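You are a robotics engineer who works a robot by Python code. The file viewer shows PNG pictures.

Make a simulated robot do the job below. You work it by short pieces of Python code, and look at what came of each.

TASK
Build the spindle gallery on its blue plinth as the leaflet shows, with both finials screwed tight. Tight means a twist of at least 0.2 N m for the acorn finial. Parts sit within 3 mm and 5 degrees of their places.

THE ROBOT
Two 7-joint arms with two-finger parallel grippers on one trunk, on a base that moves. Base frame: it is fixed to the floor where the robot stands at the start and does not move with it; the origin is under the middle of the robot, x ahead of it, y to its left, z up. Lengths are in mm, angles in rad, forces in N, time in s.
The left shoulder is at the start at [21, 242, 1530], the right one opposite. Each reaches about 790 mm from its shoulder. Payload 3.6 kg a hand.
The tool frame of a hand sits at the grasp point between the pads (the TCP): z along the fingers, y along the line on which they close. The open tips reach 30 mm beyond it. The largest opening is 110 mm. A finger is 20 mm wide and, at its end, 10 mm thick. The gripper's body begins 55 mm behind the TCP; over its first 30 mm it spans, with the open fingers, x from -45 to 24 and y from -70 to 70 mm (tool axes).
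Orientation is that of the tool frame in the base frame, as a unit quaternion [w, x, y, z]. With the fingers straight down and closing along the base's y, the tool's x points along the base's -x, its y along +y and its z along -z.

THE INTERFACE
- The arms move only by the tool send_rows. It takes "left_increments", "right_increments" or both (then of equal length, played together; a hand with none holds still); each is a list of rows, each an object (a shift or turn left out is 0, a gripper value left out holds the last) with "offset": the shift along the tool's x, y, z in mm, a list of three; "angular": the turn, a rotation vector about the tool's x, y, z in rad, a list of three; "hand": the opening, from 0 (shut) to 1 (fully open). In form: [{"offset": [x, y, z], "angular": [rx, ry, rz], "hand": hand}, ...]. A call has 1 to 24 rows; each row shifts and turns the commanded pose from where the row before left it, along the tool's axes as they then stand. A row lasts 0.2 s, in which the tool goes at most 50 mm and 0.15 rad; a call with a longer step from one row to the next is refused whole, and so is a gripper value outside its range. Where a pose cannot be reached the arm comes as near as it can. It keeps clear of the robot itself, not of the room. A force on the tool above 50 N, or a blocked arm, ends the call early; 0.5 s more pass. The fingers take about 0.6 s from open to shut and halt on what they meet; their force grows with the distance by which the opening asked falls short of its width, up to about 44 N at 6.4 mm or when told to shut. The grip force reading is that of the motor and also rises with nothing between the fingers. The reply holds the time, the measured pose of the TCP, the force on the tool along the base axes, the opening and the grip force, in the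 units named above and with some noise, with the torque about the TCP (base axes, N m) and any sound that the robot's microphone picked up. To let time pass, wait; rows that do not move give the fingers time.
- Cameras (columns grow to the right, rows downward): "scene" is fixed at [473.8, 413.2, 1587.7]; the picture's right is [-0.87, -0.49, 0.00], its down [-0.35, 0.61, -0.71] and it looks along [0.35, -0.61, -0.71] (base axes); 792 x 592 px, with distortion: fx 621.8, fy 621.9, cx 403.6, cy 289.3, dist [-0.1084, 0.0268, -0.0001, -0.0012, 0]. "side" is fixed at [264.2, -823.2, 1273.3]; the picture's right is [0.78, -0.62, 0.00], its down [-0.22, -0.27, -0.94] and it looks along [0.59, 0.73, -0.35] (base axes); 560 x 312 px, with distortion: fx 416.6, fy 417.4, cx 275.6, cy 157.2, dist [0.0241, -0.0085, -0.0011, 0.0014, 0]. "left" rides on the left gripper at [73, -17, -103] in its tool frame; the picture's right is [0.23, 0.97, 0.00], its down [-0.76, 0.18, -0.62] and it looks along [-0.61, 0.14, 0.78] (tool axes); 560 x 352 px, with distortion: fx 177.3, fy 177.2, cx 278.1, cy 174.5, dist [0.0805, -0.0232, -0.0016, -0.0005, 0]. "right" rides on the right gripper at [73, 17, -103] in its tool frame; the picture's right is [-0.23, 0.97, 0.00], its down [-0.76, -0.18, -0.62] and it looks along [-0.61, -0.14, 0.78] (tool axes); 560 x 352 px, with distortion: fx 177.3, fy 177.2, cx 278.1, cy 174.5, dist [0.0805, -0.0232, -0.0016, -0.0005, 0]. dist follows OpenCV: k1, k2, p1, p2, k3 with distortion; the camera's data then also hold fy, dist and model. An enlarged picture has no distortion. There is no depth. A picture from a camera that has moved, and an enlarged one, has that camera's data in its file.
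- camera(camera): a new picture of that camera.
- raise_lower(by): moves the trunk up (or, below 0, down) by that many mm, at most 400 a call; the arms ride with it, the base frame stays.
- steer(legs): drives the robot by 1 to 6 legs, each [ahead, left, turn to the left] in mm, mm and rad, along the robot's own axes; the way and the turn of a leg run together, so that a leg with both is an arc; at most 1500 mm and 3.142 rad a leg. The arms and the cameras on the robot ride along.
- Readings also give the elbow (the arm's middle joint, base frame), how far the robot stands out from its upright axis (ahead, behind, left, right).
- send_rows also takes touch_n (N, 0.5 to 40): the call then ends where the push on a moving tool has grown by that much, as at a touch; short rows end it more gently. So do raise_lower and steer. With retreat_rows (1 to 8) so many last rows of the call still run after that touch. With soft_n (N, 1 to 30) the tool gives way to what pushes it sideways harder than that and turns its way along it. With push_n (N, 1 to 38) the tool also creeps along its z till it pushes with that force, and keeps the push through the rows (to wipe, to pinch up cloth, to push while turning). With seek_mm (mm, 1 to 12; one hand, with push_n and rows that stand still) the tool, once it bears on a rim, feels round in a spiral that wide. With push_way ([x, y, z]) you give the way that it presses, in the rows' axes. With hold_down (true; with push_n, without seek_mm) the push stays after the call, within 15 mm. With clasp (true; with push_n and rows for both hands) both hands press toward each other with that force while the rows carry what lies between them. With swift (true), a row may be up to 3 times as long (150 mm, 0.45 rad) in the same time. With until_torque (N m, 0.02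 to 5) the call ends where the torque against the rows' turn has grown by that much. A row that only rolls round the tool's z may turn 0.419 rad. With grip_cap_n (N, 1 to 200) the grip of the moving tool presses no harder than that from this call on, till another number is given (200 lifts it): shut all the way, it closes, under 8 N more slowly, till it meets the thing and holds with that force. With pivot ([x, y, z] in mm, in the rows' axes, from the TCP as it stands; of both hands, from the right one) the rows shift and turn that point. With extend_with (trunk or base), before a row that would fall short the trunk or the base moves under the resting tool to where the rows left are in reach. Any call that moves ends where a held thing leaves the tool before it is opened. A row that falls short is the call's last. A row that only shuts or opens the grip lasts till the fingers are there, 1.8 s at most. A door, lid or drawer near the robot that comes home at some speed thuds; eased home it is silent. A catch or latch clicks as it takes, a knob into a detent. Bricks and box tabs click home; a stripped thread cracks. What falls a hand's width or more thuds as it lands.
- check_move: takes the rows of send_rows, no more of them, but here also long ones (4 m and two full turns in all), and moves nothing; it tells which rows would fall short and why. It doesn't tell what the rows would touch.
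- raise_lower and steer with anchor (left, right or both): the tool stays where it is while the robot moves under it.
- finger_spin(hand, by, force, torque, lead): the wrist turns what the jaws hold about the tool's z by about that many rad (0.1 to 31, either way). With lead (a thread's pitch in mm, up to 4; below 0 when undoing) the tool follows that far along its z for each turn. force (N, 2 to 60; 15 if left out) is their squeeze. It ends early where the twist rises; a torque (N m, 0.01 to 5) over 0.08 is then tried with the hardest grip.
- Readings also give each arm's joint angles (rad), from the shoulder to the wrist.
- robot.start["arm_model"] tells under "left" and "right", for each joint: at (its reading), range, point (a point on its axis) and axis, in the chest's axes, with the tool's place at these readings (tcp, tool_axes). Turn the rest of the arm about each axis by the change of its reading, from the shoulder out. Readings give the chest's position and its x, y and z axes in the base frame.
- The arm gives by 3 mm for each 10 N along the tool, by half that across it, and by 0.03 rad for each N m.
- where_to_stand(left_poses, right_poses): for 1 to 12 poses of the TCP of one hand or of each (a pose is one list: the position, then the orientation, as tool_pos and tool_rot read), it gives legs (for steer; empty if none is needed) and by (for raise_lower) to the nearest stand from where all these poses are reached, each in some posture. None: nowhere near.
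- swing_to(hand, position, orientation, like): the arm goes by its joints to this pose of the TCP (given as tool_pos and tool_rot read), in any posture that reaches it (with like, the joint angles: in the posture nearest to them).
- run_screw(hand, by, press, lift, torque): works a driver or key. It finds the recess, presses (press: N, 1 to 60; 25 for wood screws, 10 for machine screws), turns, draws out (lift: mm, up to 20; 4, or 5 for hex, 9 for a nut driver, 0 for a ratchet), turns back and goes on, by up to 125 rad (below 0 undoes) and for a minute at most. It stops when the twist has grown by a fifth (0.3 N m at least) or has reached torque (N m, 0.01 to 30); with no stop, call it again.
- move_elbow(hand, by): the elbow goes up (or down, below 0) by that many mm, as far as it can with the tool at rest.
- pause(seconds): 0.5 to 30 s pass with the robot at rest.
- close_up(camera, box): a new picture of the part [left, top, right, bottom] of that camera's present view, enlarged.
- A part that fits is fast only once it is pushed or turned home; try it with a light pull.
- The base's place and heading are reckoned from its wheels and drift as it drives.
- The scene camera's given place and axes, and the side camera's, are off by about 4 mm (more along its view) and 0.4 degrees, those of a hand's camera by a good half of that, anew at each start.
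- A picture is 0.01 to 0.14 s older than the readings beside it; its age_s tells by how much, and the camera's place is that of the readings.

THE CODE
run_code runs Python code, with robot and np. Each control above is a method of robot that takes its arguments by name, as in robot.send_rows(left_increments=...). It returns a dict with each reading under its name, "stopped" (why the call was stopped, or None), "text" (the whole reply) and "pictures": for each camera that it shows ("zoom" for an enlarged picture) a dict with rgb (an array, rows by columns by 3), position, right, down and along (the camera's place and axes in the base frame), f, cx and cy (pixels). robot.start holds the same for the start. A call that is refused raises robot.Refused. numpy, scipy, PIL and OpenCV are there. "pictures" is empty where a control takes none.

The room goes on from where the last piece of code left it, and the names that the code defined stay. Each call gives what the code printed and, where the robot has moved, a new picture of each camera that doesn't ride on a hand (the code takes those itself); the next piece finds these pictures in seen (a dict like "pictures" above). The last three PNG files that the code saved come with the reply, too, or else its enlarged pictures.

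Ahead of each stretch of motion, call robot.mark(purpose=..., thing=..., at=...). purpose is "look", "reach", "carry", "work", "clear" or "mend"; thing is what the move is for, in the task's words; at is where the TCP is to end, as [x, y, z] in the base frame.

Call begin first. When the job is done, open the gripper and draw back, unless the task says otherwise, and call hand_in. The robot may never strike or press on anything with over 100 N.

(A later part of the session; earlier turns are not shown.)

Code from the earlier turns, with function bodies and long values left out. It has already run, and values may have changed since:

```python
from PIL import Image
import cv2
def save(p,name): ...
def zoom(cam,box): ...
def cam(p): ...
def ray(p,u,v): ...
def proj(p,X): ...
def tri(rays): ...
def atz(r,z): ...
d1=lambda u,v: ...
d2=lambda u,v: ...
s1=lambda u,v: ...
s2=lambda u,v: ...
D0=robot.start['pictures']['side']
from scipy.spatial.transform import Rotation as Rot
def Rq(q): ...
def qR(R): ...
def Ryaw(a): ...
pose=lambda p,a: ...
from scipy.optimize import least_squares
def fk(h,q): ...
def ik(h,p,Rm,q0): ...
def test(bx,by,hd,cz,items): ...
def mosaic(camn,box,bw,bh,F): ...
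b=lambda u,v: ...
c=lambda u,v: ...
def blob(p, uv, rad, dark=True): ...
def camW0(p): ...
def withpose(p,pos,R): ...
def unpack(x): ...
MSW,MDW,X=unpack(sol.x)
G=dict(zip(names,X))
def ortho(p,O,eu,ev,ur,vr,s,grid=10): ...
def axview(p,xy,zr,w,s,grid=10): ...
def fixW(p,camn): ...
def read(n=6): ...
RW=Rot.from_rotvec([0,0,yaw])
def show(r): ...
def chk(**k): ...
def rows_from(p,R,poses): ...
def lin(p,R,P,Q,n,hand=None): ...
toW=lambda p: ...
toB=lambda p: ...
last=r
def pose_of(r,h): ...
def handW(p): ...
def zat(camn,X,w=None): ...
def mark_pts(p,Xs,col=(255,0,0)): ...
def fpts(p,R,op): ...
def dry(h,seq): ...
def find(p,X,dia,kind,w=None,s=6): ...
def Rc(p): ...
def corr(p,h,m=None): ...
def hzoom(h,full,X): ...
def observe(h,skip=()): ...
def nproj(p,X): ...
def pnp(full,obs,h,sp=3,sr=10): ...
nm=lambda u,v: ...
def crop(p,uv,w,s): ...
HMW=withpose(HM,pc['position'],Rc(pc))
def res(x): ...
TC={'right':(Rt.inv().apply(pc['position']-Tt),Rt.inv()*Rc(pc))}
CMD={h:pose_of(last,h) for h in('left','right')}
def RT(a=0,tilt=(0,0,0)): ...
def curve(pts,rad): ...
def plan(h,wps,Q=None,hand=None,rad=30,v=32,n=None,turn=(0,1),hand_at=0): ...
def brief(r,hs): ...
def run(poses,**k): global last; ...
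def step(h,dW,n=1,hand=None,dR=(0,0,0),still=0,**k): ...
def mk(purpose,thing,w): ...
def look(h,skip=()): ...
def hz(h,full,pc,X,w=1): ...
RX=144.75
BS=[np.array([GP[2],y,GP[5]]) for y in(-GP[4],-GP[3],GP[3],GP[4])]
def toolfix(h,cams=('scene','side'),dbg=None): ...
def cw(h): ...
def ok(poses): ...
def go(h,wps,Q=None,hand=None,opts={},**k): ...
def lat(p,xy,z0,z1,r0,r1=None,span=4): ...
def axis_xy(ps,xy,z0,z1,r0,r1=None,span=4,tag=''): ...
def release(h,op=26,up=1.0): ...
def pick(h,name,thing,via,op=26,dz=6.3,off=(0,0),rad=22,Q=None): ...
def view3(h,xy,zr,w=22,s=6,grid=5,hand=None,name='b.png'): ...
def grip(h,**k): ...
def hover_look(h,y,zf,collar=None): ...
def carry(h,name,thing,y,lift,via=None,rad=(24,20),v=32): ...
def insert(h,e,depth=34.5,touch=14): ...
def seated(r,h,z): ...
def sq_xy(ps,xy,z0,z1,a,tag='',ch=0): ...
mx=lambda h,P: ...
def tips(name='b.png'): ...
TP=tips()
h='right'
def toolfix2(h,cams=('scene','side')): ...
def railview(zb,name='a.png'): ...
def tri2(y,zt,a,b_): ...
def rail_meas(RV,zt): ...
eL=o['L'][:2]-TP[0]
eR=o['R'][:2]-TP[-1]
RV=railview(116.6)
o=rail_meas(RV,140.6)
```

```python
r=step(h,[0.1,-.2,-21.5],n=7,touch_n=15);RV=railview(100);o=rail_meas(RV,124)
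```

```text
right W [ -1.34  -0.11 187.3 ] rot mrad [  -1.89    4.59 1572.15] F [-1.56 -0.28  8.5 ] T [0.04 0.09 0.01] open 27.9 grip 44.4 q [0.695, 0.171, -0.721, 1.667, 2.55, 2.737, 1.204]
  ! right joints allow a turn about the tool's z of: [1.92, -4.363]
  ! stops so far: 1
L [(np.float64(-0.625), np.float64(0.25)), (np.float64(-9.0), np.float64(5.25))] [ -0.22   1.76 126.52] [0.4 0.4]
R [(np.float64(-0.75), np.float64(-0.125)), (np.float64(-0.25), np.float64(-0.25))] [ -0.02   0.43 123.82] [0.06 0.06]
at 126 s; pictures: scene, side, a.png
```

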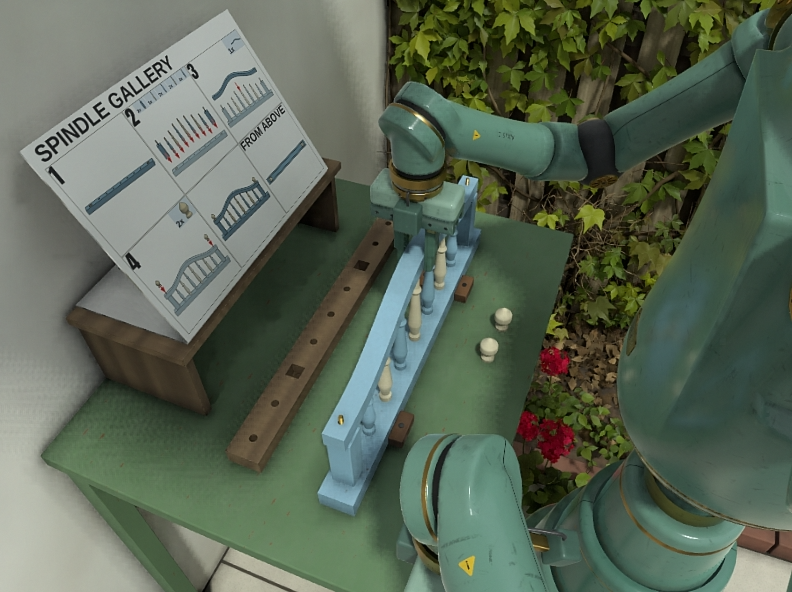

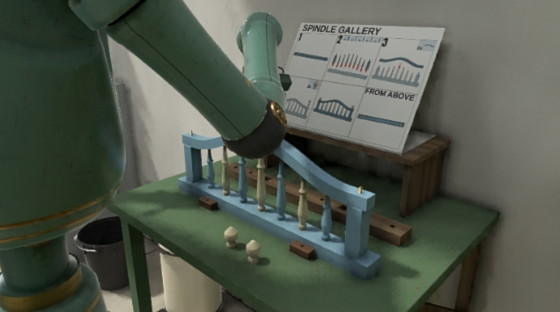

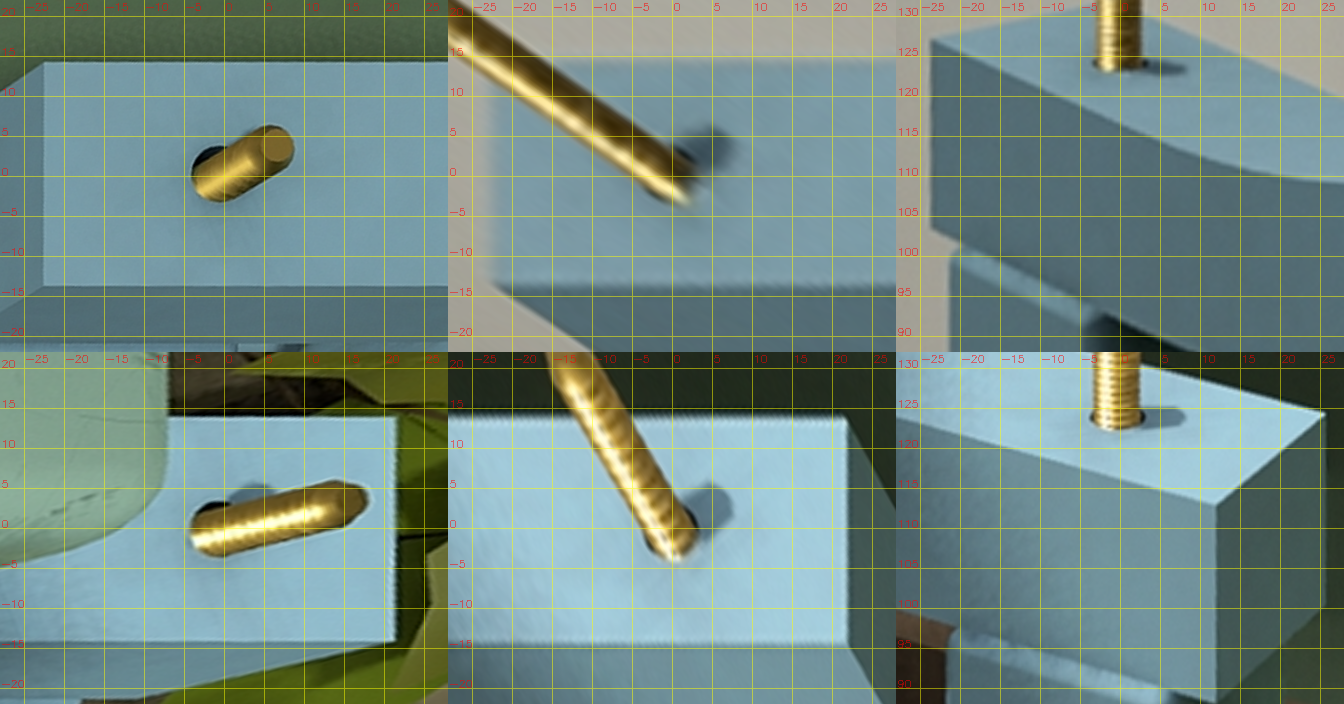

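```python
def toolfix(h,cams=('scene','side'),dbg=None):
    p,R=pose_of(last,h);T0=toW(p);R=RW.inv()*R;ob=[];ims=[]
    for cn in cams:
        z=zat(cn,T0+R.apply([0,0,-55]),1.2);dv=z['position']-T0-[0,0,60];dv/=np.linalg.norm(dv);sg=np.sign(dv@R.apply([1,0,0]))
        if abs(dv@R.apply([1,0,0]))<.15: continue
        for v in BS:
            v=v*[sg,1,1];X=T0+R.apply(v);eu,ev=R.apply([0,1,0]),R.apply([0,0,-1]);w=11;s=6
            im=ortho(z,X,eu,ev,(-w,w),(-7,7),s,0);ims.append(im);g=cv2.GaussianBlur(im[...,1].astype(np.float32)-im[...,0],(0,0),2)
            m=(g<.5*(np.median(g)+np.percentile(g,1))).astype(np.uint8);n,lab,st,ce=cv2.connectedComponentsWithStats(m)
            for j in range(1,n):
                if 3.3<st[j,3]/s<6 and 3.3<st[j,2]/s<7.5 and st[j,4]>.6*st[j,2]*st[j,3] and min(st[j,0],st[j,1])>0:
                    ob.append((cn,z,v,proj(z,X+eu*(ce[j][0]/s-w)+ev*(7-ce[j][1]/s))));break
    if dbg: Image.fromarray(np.hstack(ims)).save(dbg)
    if not ob: print('no screws');return
    f=lambda x:np.r_[np.concatenate([proj(z,T0+x[:3]+(Rot.from_rotvec(x[3:]/1000)*R).apply(v))-uv for cn,z,v,uv in ob])/.5,x[:3]/2,x[3:5]/1.5,x[5]/5]
    s=least_squares(f,np.zeros(6),loss='soft_l1');print('toolfix',[o[0] for o in ob],'T',T0+s.x[:3],'d',s.x,'rms',np.sqrt(np.mean(s.fun[:-6]**2)).round(2)*.5)
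    return T0+s.x[:3],Rot.from_rotvec(s.x[3:]/1000)*R
toolfix(h)
FIN={f:G[f][:2]+axis_xy([MSW,MDW],G[f][:2],-7,-2,14,tag=f) for f in('f1','f2')};print(FIN)
mk('clear','rail',cw(h)+[0,0,3]);release(h,op=46,up=3.5)
g=np.r_[FIN['f2'],10.]+[.3,.3,0];mk('reach','acorn finial',g)
r=go(h,[cw(h)+[0,0,58],[g[0],g[1],235],g+[0,0,12]],RT(np.pi/2+.004),hand=46,rad=[25,70],v=40)
T,R=toolfix(h,dbg='a.png')
st_=[zat(c_,[0,-250,130]) for c_ in('scene','side')]
Image.fromarray(np.hstack([axview(z,(0,-250),(120,140),6,24,5) for z in st_]+[axview(m,(RX,-124),(100,120),6,24,5) for m in(MDW,HMW)])).save('b.png')
```

```text
toolfix ['scene', 'scene', 'scene', 'scene'] T [  0.11   0.06 187.05] d [ 1.45  0.16 -0.25 -0.01 -0.16 -3.32] rms 0.2
f1 offs [(np.float64(-0.2), 16.8), (np.float64(0.0), 5.5)] xy [0.17 0.2 ] res [0. 0.]
f2 offs [(np.float64(0.3), 12.2), (np.float64(-0.3), 10.3)] xy [-0.32  0.1 ] res [-0.  0.]
{'f1': array([-113.54,  -26.61]), 'f2': array([-118.23,  -96.31])}
right W [ -1.09  -0.45 186.2 ] rot mrad [  -1.89    4.59 1572.15] F [-0.03  0.51  0.1 ] T [-0.01 -0.03  0.03] open 45.9 grip 0.0 q [0.691, 0.171, -0.721, 1.669, 2.548, 2.735, 1.204]
  ! right joints allow a turn about the tool's z of: [1.92, -4.363]
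  ! stops so far: 1
right W [-120.84  -95.71   20.8 ] rot mrad [   0.48    6.65 1572.14] F [ 0.   0.  -0.1] T [0.02 0.02 0.01] open 45.9 grip 0.1 q [-0.016, 0.168, -0.33, 1.834, 2.543, 2.133, 1.182]
  ! right joints allow a turn about the tool's z of: [0.698, -4.538]
  ! stops so far: 1
toolfix ['scene', 'scene', 'side', 'side'] T [-120.13  -95.78   21.38] d [ 0.71 -0.08  0.58 -0.04 -0.22  0.54] rms 0.375
at 130 s; pictures: scene, side, a.png, b.png
```

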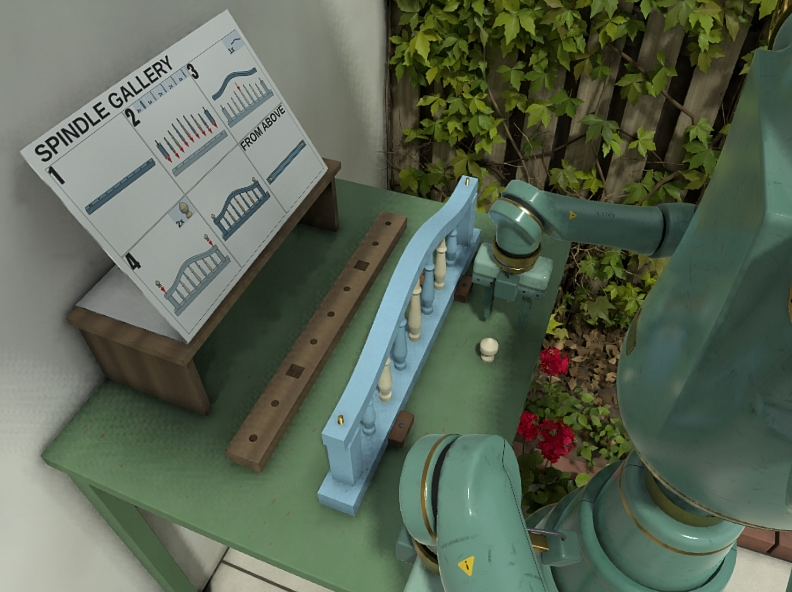

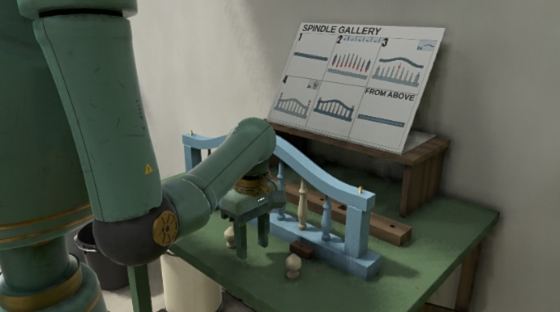

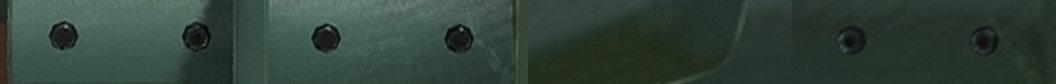

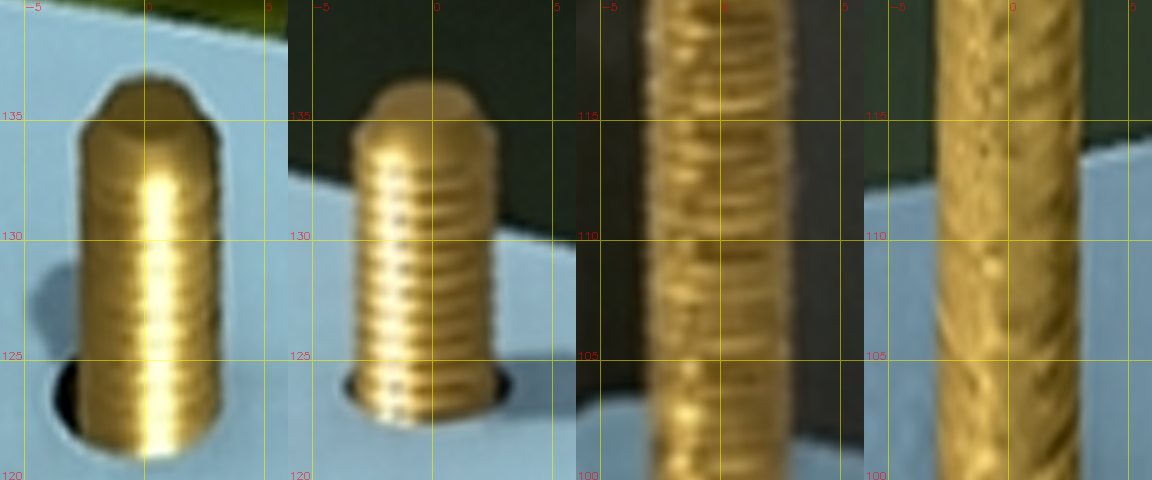

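```python
zd=fixW(zoom('side',[215,215,335,290]),'side');save(zd,'a.png')
full=robot.camera(camera=h)['pictures'][h];Image.fromarray(full['rgb']).resize((1120,704),Image.LANCZOS).save('b.png')
print(atz(ray(fixW(D0,'side'),293.5,263),-5));print(last['text'])
```

```text
[ -99.2  -182.01   -5.  ]
time_s: 130.1
left_tool_pos: [534.2, 213.8, 981.4]
left_tool_rot: [0.001, -0.073, 0.997, 0.002]
left_force: [0.3, 0.1, -0.6]
left_torque: [0.01, 0.04, 0.01]
left_opening: 48.2
left_grasp_force: 0.2
left_joint angles: [0.087, 1.141, -0.576, 2.374, 1.497, -1.883, 1.566]
left_elbow: [321.5, 408.8, 1194.9]
right_tool_pos: [659.4, -259.0, 850.6]
right_tool_rot: [0.003, 0.757, -0.654, 0.0]
right_force: [0.0, 0.0, -0.1]
right_torque: [0.02, 0.02, 0.01]
right_opening: 45.9
right_grasp_force: 0.1
right_joint angles: [-0.016, 0.168, -0.33, 1.834, 2.543, 2.133, 1.182]
right_elbow: [401.3, -392.8, 1028.3]
right joints allow a turn about the tool's z of: [0.698, -4.538]
trunk travel left (down, up): [-452.0, 311.0]
robot x, y, heading: [323.6, -118.5, 0.13]
stands out: [373.0, 307.0, 594.0, 345.0]
chest position: [337.8, -113.2, 1338.6]
chest axes: [[0.9905, 0.1297, -0.046], [-0.1298, 0.9915, -0.0002], [0.0455, 0.0062, 0.9989]]
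stops so far: 1
at 130 s; pictures: a.png, b.png
```

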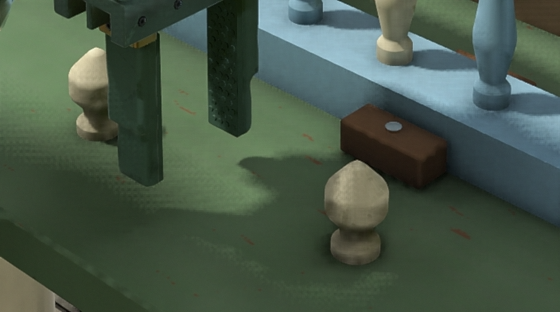

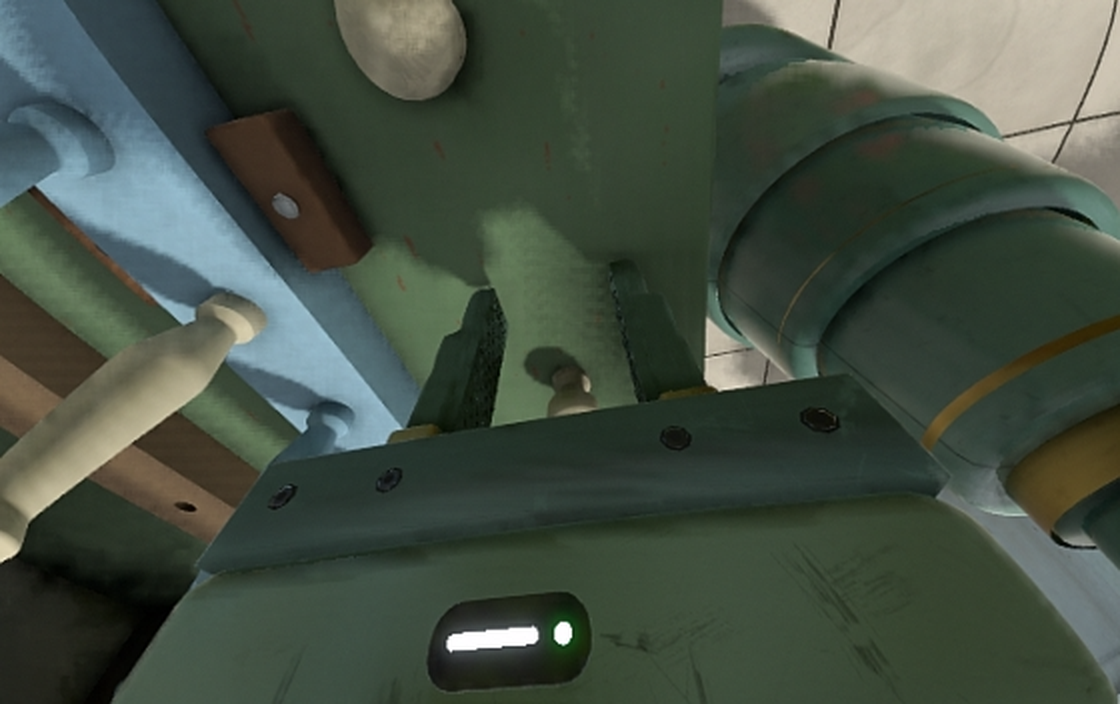

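```python
print(atz(ray(zd,357,160),16),atz(ray(zd,97,47.5),16),FIN['f1'])
def hand_from_tool(h,T,R,full): return withpose(cam(full),T+R.apply(TC[h][0]),R*TC[h][1])
pc=hand_from_tool(h,T,R,full)
xy=atz(ray(zd,357,160),16)[:2]
zh=hz(h,cam(full),pc,[xy[0],xy[1],-5],1.3);zd=zat('side',[xy[0],xy[1],-5])
e=axis_xy([zd],xy,-7,-2,14,tag='f2')
Image.fromarray(np.hstack([ortho(zh,[xy[0],xy[1],-1],[0,-1,0],[1,0,0],(-25,25),(-30,30),8,5),axview(zd,xy,(-40,20),22,8,5),axview(zat('side',[*FIN['f1'],-5]),FIN['f1'],(-40,20),22,8,5)])).save('a.png')
```

```text
[-100.44 -182.55   16.  ] [-113.48  -27.57   16.  ] [-113.54  -26.61]
f2 offs [(np.float64(-0.1), 9.8)] xy [-0.06  0.08] res [0.]
at 130 s; pictures: a.png
```

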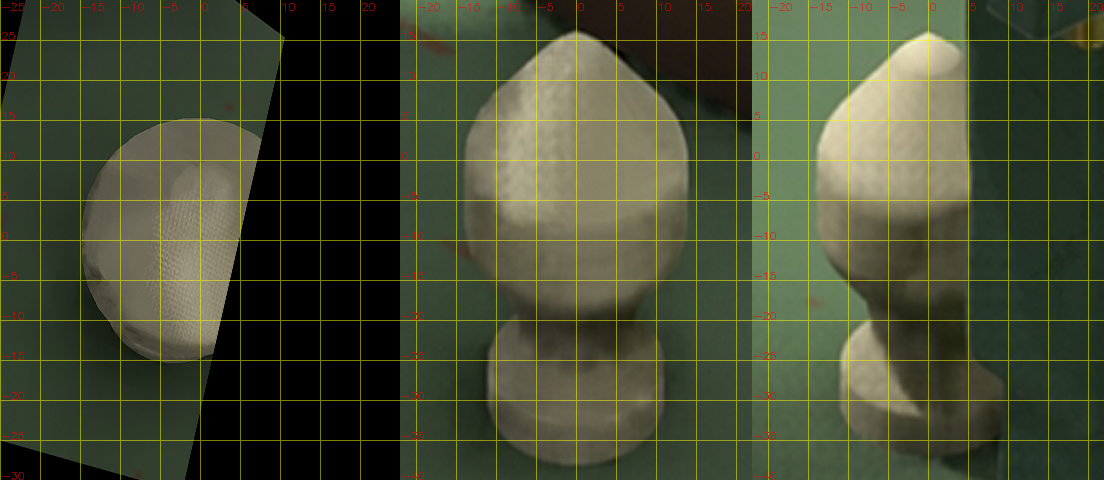

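```python
tg=np.array([-100.,-182.,10.]);bias=cw(h)-T;print(bias)
mk('reach','acorn finial',tg)
r=go(h,[np.array([-100,-130,17])+bias*[.6,0,.6],tg+bias*[.6,0,.6]],rad=20)
T,R=toolfix(h)
ps=view3(h,tg[:2],(-40,25),w=35,s=6)
e=axis_xy(ps,tg[:2],-7,-2,14,tag='f2')
full=robot.camera(camera=h)['pictures'][h];pc=hand_from_tool(h,T,R,full);zh=hz(h,cam(full),pc,[tg[0],tg[1],-5],1.5)
Image.fromarray(mark_pts(zh,[[tg[0],tg[1],16]]+[[tg[0]+14*np.cos(a),tg[1]+14*np.sin(a),-1] for a in np.arange(0,6.28,.4)]+[[tg[0]+11*np.cos(a),tg[1]+11*np.sin(a),-30] for a in np.arange(3.2,6.28,.4)])).save('a.png')
```

```text
[ 2.2  -0.23  0.62]
right W [-101.16 -182.04   10.8 ] rot mrad [   0.16    2.22 1572.15] F [-0.41 -0.04 -0.4 ] T [-0.   -0.01  0.  ] open 45.9 grip 0.1 q [-0.012, 0.126, -0.021, 1.747, 2.56, 2.077, 0.894]
  ! right joints allow a turn about the tool's z of: [0.698, -4.189]
  ! stops so far: 1
toolfix ['scene', 'scene', 'scene', 'side', 'side', 'side'] T [-100.84 -182.01   10.78] d [ 0.32  0.03 -0.02 -0.15 -0.56 -0.48] rms 0.2
f2 offs [(np.float64(0.26), 3.5), (np.float64(3.98), 3.0)] xy [ 0.42 -4.85] res [-0.   -0.01]
at 132 s; pictures: scene, side, b.png, a.png
```

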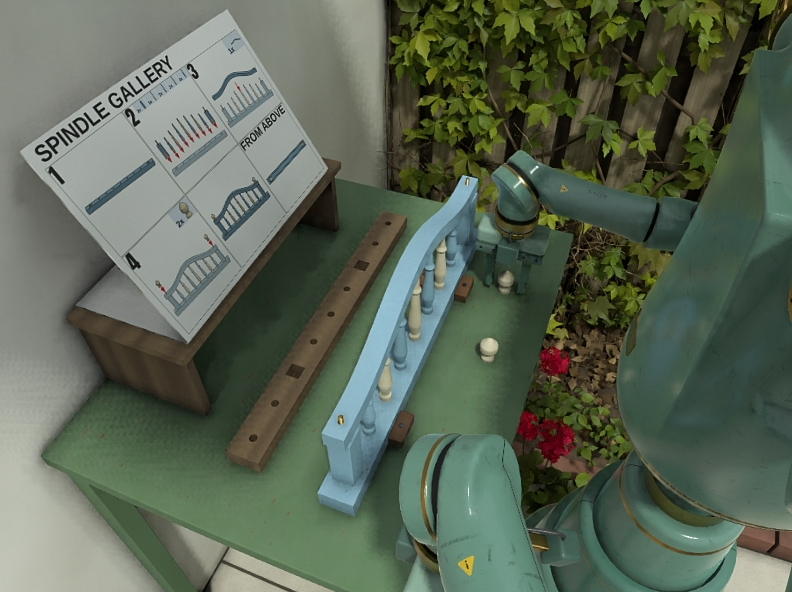

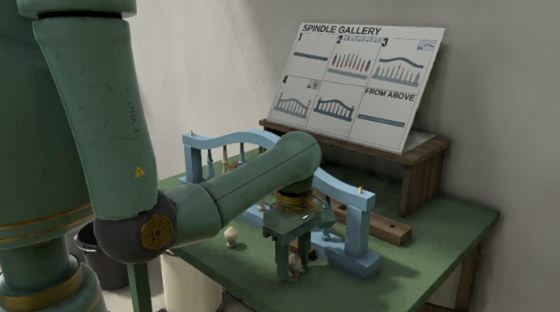

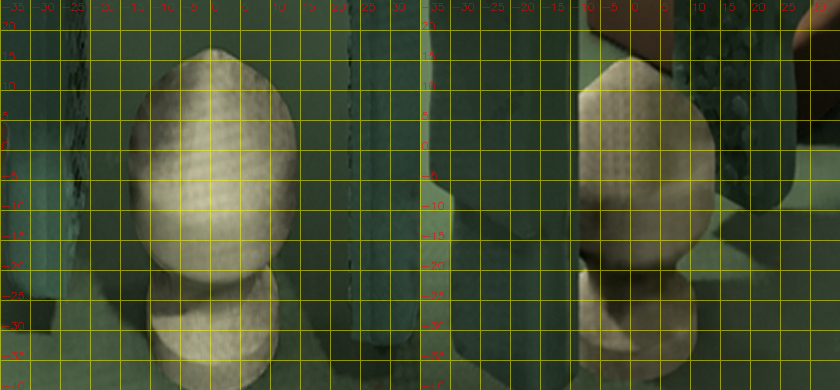

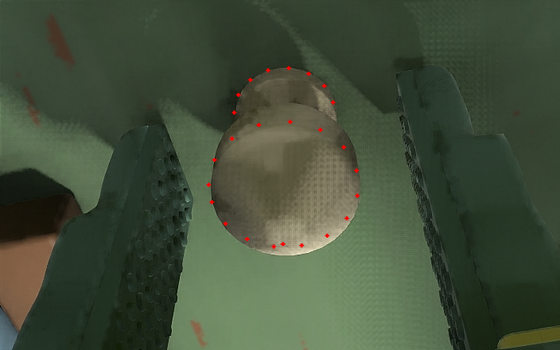

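```python
p,R=CMD[h];p2=p+RW.apply([.4,-.1,0]);r=run({h:[(p2,R,0)]});assert 25<r[h+'_opening']<29
T,R=toolfix(h);FB=T[2]+30;print(FB)
STUD={'right':np.array([0,-250.1])+axis_xy([zat(c_,[0,-250,130]) for c_ in('scene','side')],(0,-250.1),128,133,3,tag='R'),'left':np.array([0,249.9])+axis_xy([zat(c_,[0,250,130]) for c_ in('scene','side')],(0,249.9),129,133,3,tag='L')}
bias=cw(h)-T;S=np.r_[STUD[h],0]+bias*[1,1,0];mk('carry','acorn finial',S+[0,0,135+FB])
r=go(h,[cw(h)*[1,1,0]+[0,0,192],S+[-8,5,192],S+[0,0,142+FB]],RT(2.9),rad=[50,9],turn=(.33,1))
T,R=toolfix(h)
ps=view3(h,STUD[h],(120,195),w=30,s=8)
e=axis_xy(ps,STUD[h],142.5,146,11,tag='foot')
```

```text
right W [-101.72 -181.75   10.4 ] rot mrad [  -1.89    4.59 1572.15] F [-0.37 -0.45  1.1 ] T [ 0.    0.02 -0.03] open 25.5 grip 43.9 q [-0.009, 0.124, -0.021, 1.742, 2.559, 2.075, 0.894]
  ! right joints allow a turn about the tool's z of: [0.698, -4.189]
  ! stops so far: 1
toolfix ['scene', 'scene', 'scene', 'side', 'side', 'side'] T [ -99.75 -181.81   10.31] d [ 1.97 -0.06 -0.09 -0.03 -0.34  0.24] rms 0.305
40.3100123211829
R offs [(np.float64(0.2), 36.4), (np.float64(-0.44), 20.4)] xy [-0.29  0.34] res [-0.  0.]
L offs [(np.float64(-0.1), 29.3), (np.float64(0.4), 15.3)] xy [ 0.29 -0.28] res [-0. -0.]
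right W [  -1.93 -250.22  182.4 ] rot mrad [   5.81   -0.42 2893.19] F [ 0.4  -0.06  0.6 ] T [ 0.02  0.03 -0.03] open 25.5 grip 43.9 q [0.487, 0.607, -0.283, 1.724, 2.833, 2.564, -0.457]
  ! right joints allow a turn about the tool's z of: [3.84, -2.443]
  ! stops so far: 1
toolfix ['scene', 'scene', 'side'] T [  -0.93 -249.75  181.79] d [ 1.01  0.47 -0.61 -0.57  0.16  2.75] rms 0.2
foot offs [(np.float64(1.14), 3.7), (np.float64(-0.34), 6.3)] xy [-1.11 -0.26] res [-0.  0.]
at 137 s; pictures: scene, side, b.png
```

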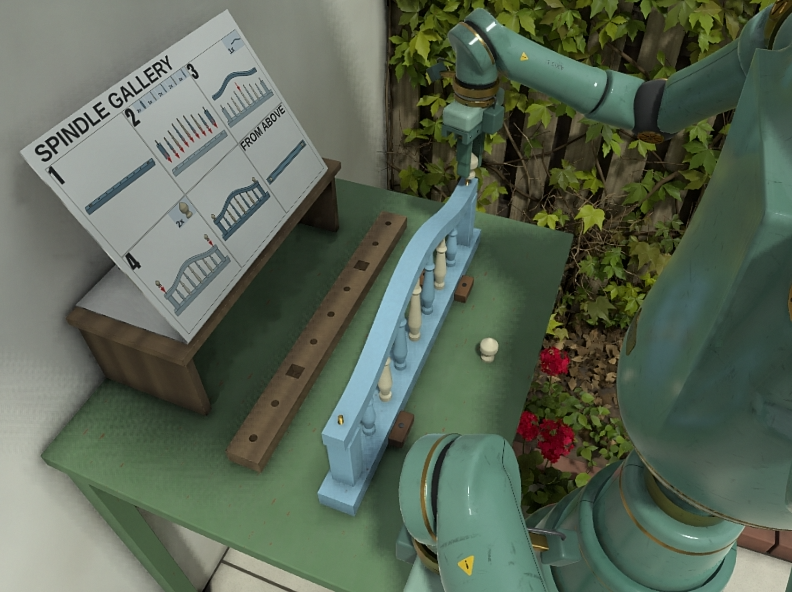

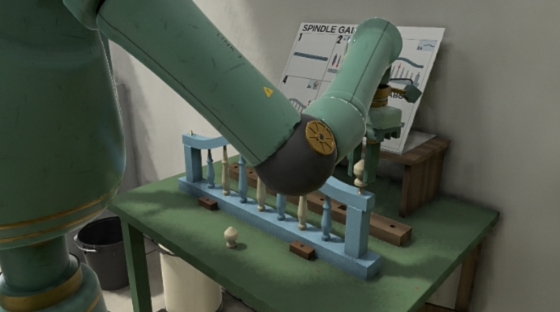

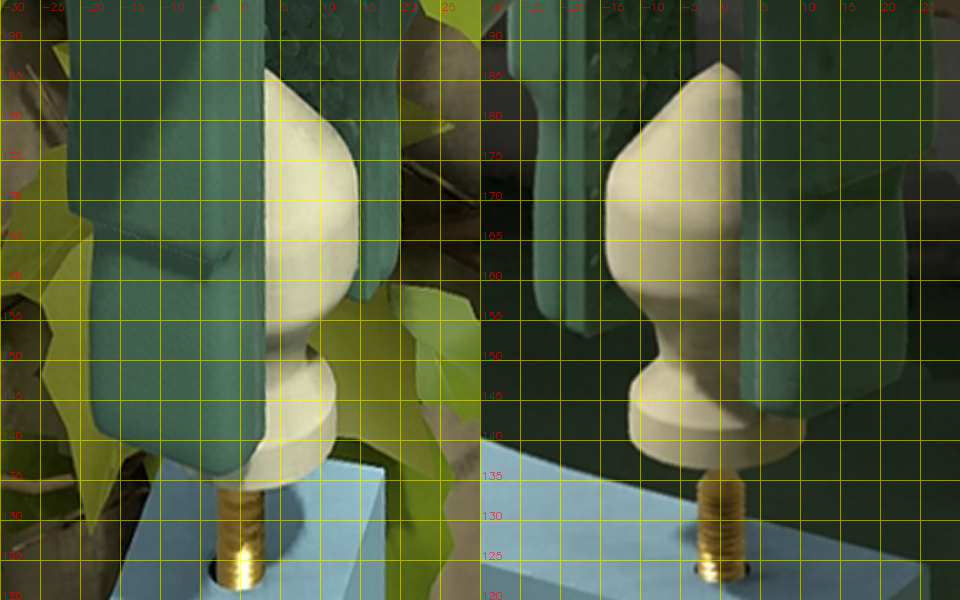

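```python
c0=cw(h);r=go(h,[c0+[.8,.1,-3],c0+[.8,.1,-8]],rad=1,n=4,opts=dict(touch_n=5))
toolfix(h);ps=view3(h,STUD[h],(120,195),w=30,s=8)
e=axis_xy(ps,STUD[h],135.5,139,11,tag='foot')
```

```text
right W [  -0.24 -250.37  173.8 ] rot mrad [   8.72   -0.63 2893.19] F [-0.68  0.2  -0.2 ] T [ 0.01  0.03 -0.03] open 25.5 grip 43.5 q [0.461, 0.541, -0.215, 1.707, 2.698, 2.623, -0.572]
  ! right joints allow a turn about the tool's z of: [3.84, -2.443]
  ! stops so far: 1
toolfix ['scene', 'scene', 'side', 'side'] T [   0.23 -250.2   173.58] d [ 0.46  0.17 -0.22 -0.41  0.11  2.05] rms 0.22
foot offs [(np.float64(0.1), 3.3), (np.float64(0.3), 8.6)] xy [-0.01 -0.36] res [-0. -0.]
at 139 s; pictures: scene, side, b.png
```

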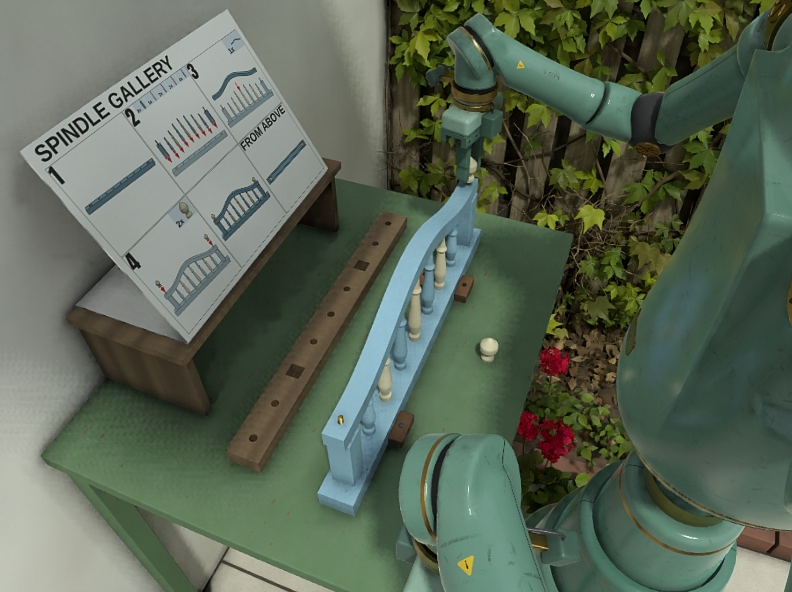

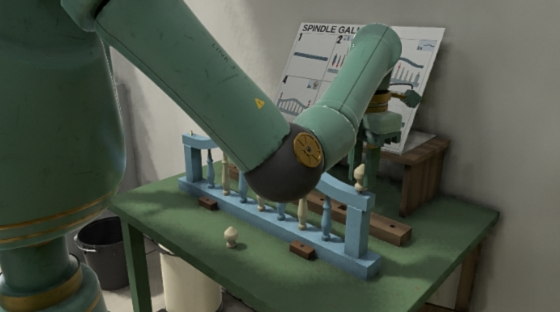

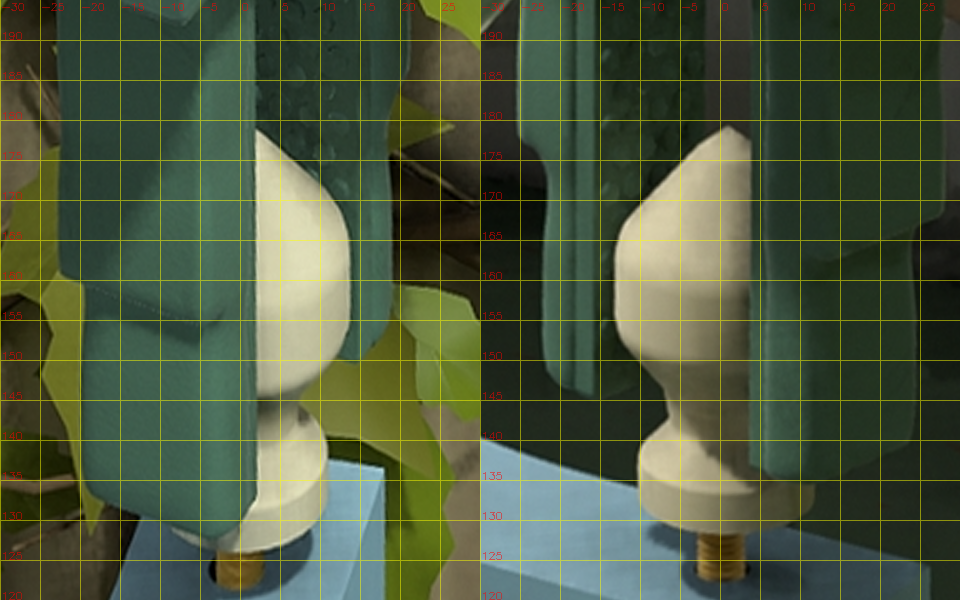

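```python
r=step(h,[-.2,.4,-6],n=6,dR=(-.005,0,0),touch_n=3)
toolfix(h);ps=view3(h,STUD[h],(115,185),w=30,s=8)
```

```text
right W [  -0.26 -249.86  168.2 ] rot mrad [   0.21    2.91 2893.2 ] F [-0.48  0.17 -1.4 ] T [ 0.07 -0.05 -0.02] open 25.5 grip 44.4 q [0.452, 0.525, -0.208, 1.7, 2.691, 2.601, -0.567]
  ! right joints allow a turn about the tool's z of: [3.84, -2.443]
  ! stops so far: 1
toolfix ['scene', 'scene', 'side', 'side'] T [   0.81 -249.57  168.24] d [ 1.07  0.29  0.04 -0.26  0.1   2.19] rms 0.3
at 140 s; pictures: scene, side, b.png
```

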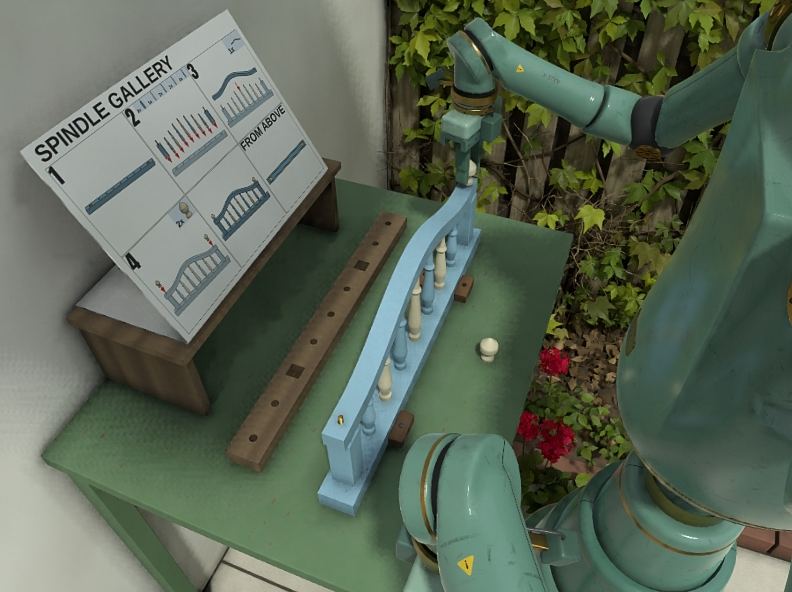

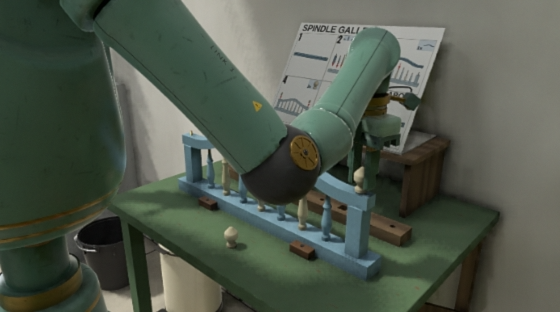

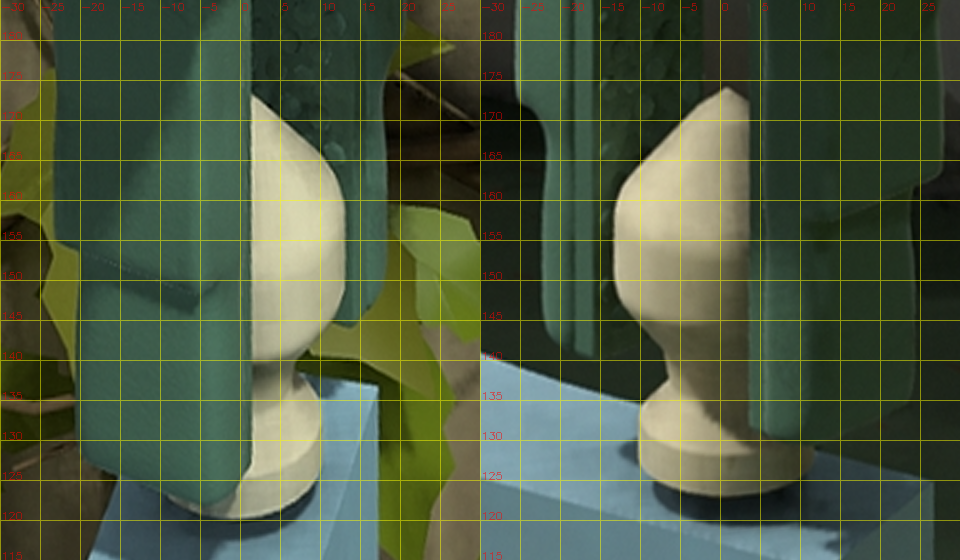

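```python
r=step(h,[-.8,-.2,-3],n=4,touch_n=4)
toolfix(h);ps=view3(h,STUD[h],(115,185),w=30,s=8)
```

```text
right W [  -0.73 -249.59  168.2 ] rot mrad [  -5.18    9.14 2893.18] F [-0.17 -0.48  1.5 ] T [ 0.09 -0.06 -0.01] open 25.5 grip 44.0 q [0.449, 0.525, -0.206, 1.703, 2.688, 2.599, -0.567]
  ! right joints allow a turn about the tool's z of: [3.84, -2.443]
  ! stops so far: 1
  ! stopped in row 4 (right hand): the force on the tool changed by as much as was asked; the commanded pose now lies on the row's line, as far along as the tool got
toolfix ['scene', 'scene', 'side', 'side', 'side'] T [   0.26 -250.19  168.05] d [ 0.99 -0.6  -0.15 -0.9   0.23 -4.37] rms 7.375
at 141 s; pictures: scene, side, b.png
```

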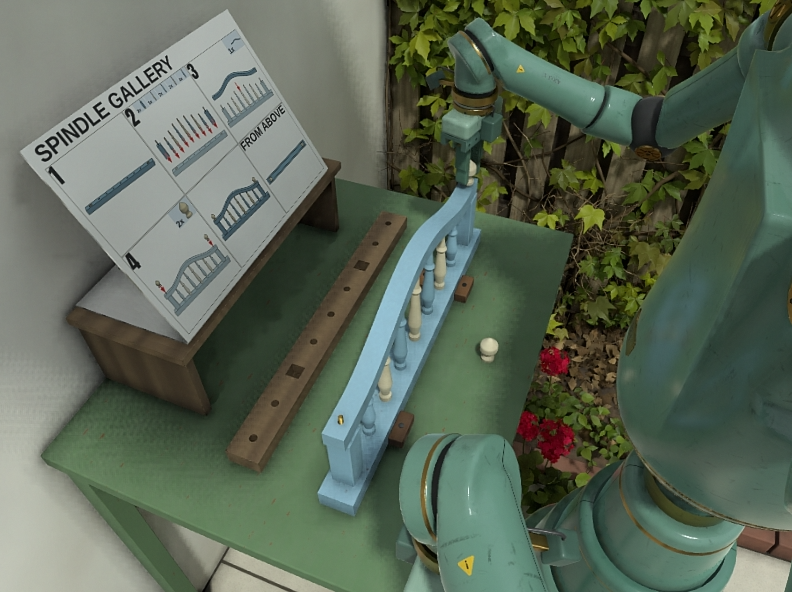

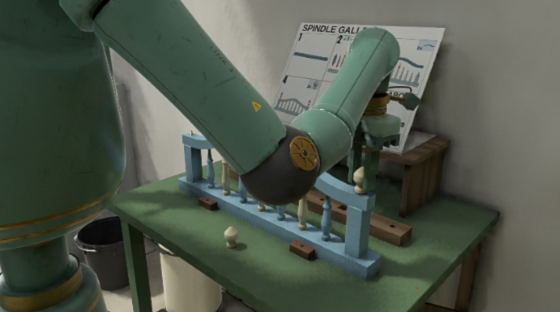

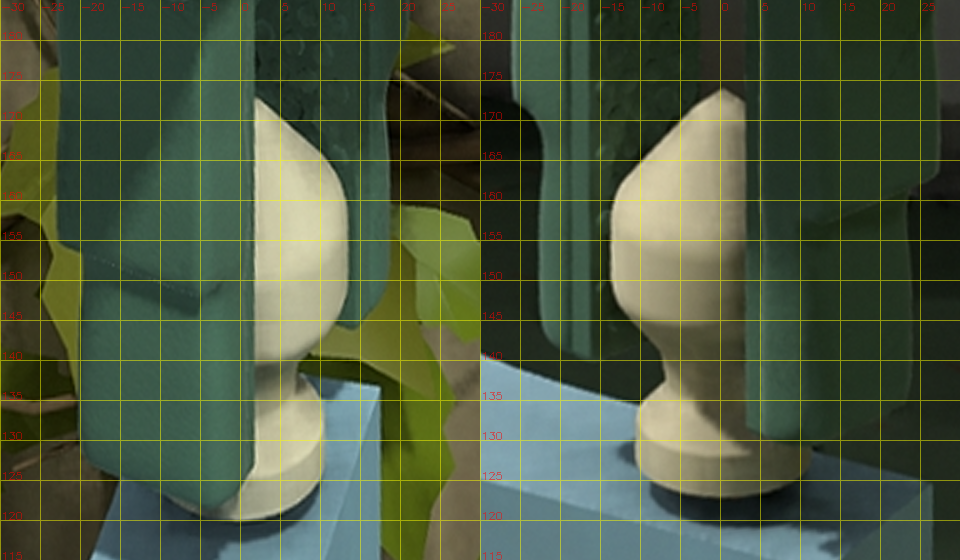

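```python
mk('work','acorn finial',[0,-250,164.3])
def spin(h,**k):
    global last
    r=robot.finger_spin(hand=h,**k);last=r;CMD[h]=pose_of(r,h);brief(r,[h]);print(r['time_s'],[l for l in r['text'].split('\n') if l.startswith(h+'_')][7:]);return r
r=spin(h,by=6.3,force=15,torque=.3,lead=1)
toolfix(h);ps=view3(h,STUD[h],(115,185),w=30,s=8)
```

```text
right W [  -0.59 -249.31  167.8 ] rot mrad [  -5.86    2.44 -264.48] F [ 0.57  0.42 -0.5 ] T [0.01 0.04 0.02] open 41.3 grip 0.1 q [0.428, 0.353, -0.031, 1.7, 2.21, 2.88, 2.159]
  ! stops so far: 1
  ! fingers rolled: 6.301
  ! strokes: 3
153.7 ['right_joint angles: [0.428, 0.353, -0.031, 1.7, 2.21, 2.88, 2.159]', 'right_elbow: [539.8, -439.1, 1075.7]']
toolfix ['scene', 'scene', 'scene', 'side', 'side', 'side'] T [   0.32 -249.74  167.77] d [ 0.91 -0.43 -0.03 -0.63  0.19 -1.23] rms 0.285
at 154 s; pictures: scene, side, b.png
```

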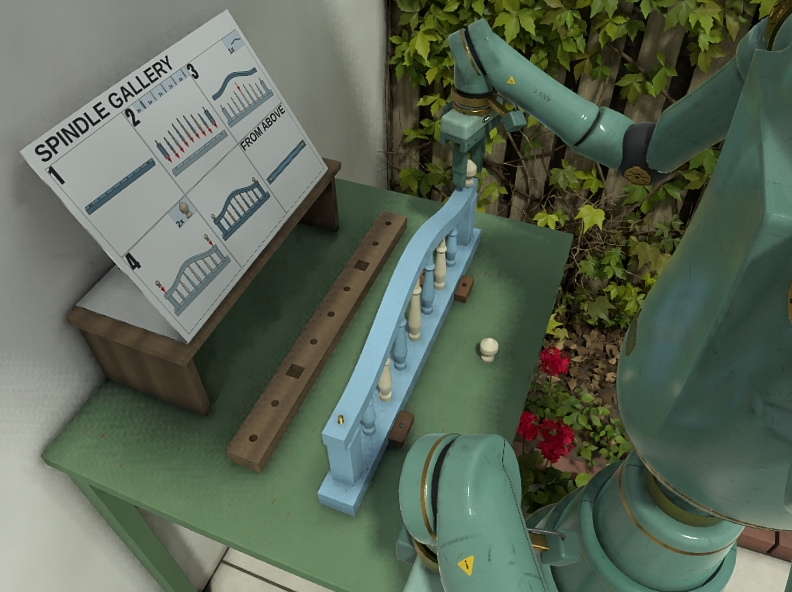

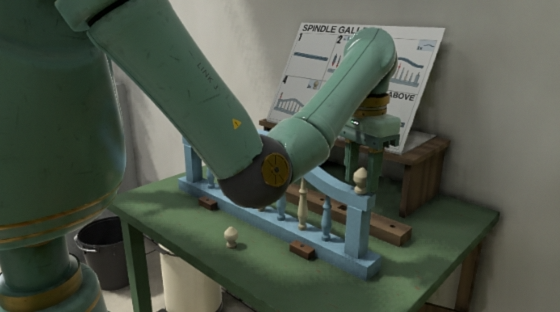

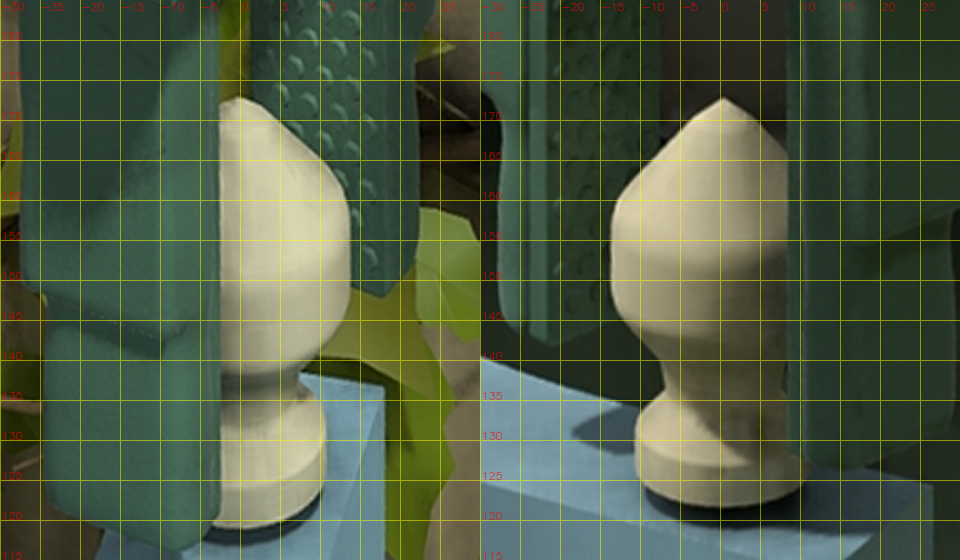

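```python
r=spin(h,by=22,force=15,torque=.3,lead=1.25)
toolfix(h);ps=view3(h,STUD[h],(115,185),w=30,s=8)
```

```text
right W [  -2.06 -248.99  165.1 ] rot mrad [  -9.22    5.48 2052.91] F [1.05 0.25 0.4 ] T [-0.01  0.01  0.  ] open 41.1 grip 0.1 q [0.435, 0.501, -0.182, 1.705, 2.639, 2.615, 0.237]
  ! stops so far: 1
  ! fingers rolled: 19.6
  ! strokes: 9
  ! stopped: the twist at the wrist rose to the torque asked for
211.0 ['right_joint angles: [0.435, 0.501, -0.182, 1.705, 2.639, 2.615, 0.237]', 'right_elbow: [540.1, -479.6, 1092.3]']
toolfix ['scene', 'scene', 'scene', 'scene'] T [  -0.49 -249.42  165.35] d [ 1.57 -0.43  0.25  0.12 -0.15 -0.96] rms 0.285
at 211 s; pictures: scene, side, b.png
```

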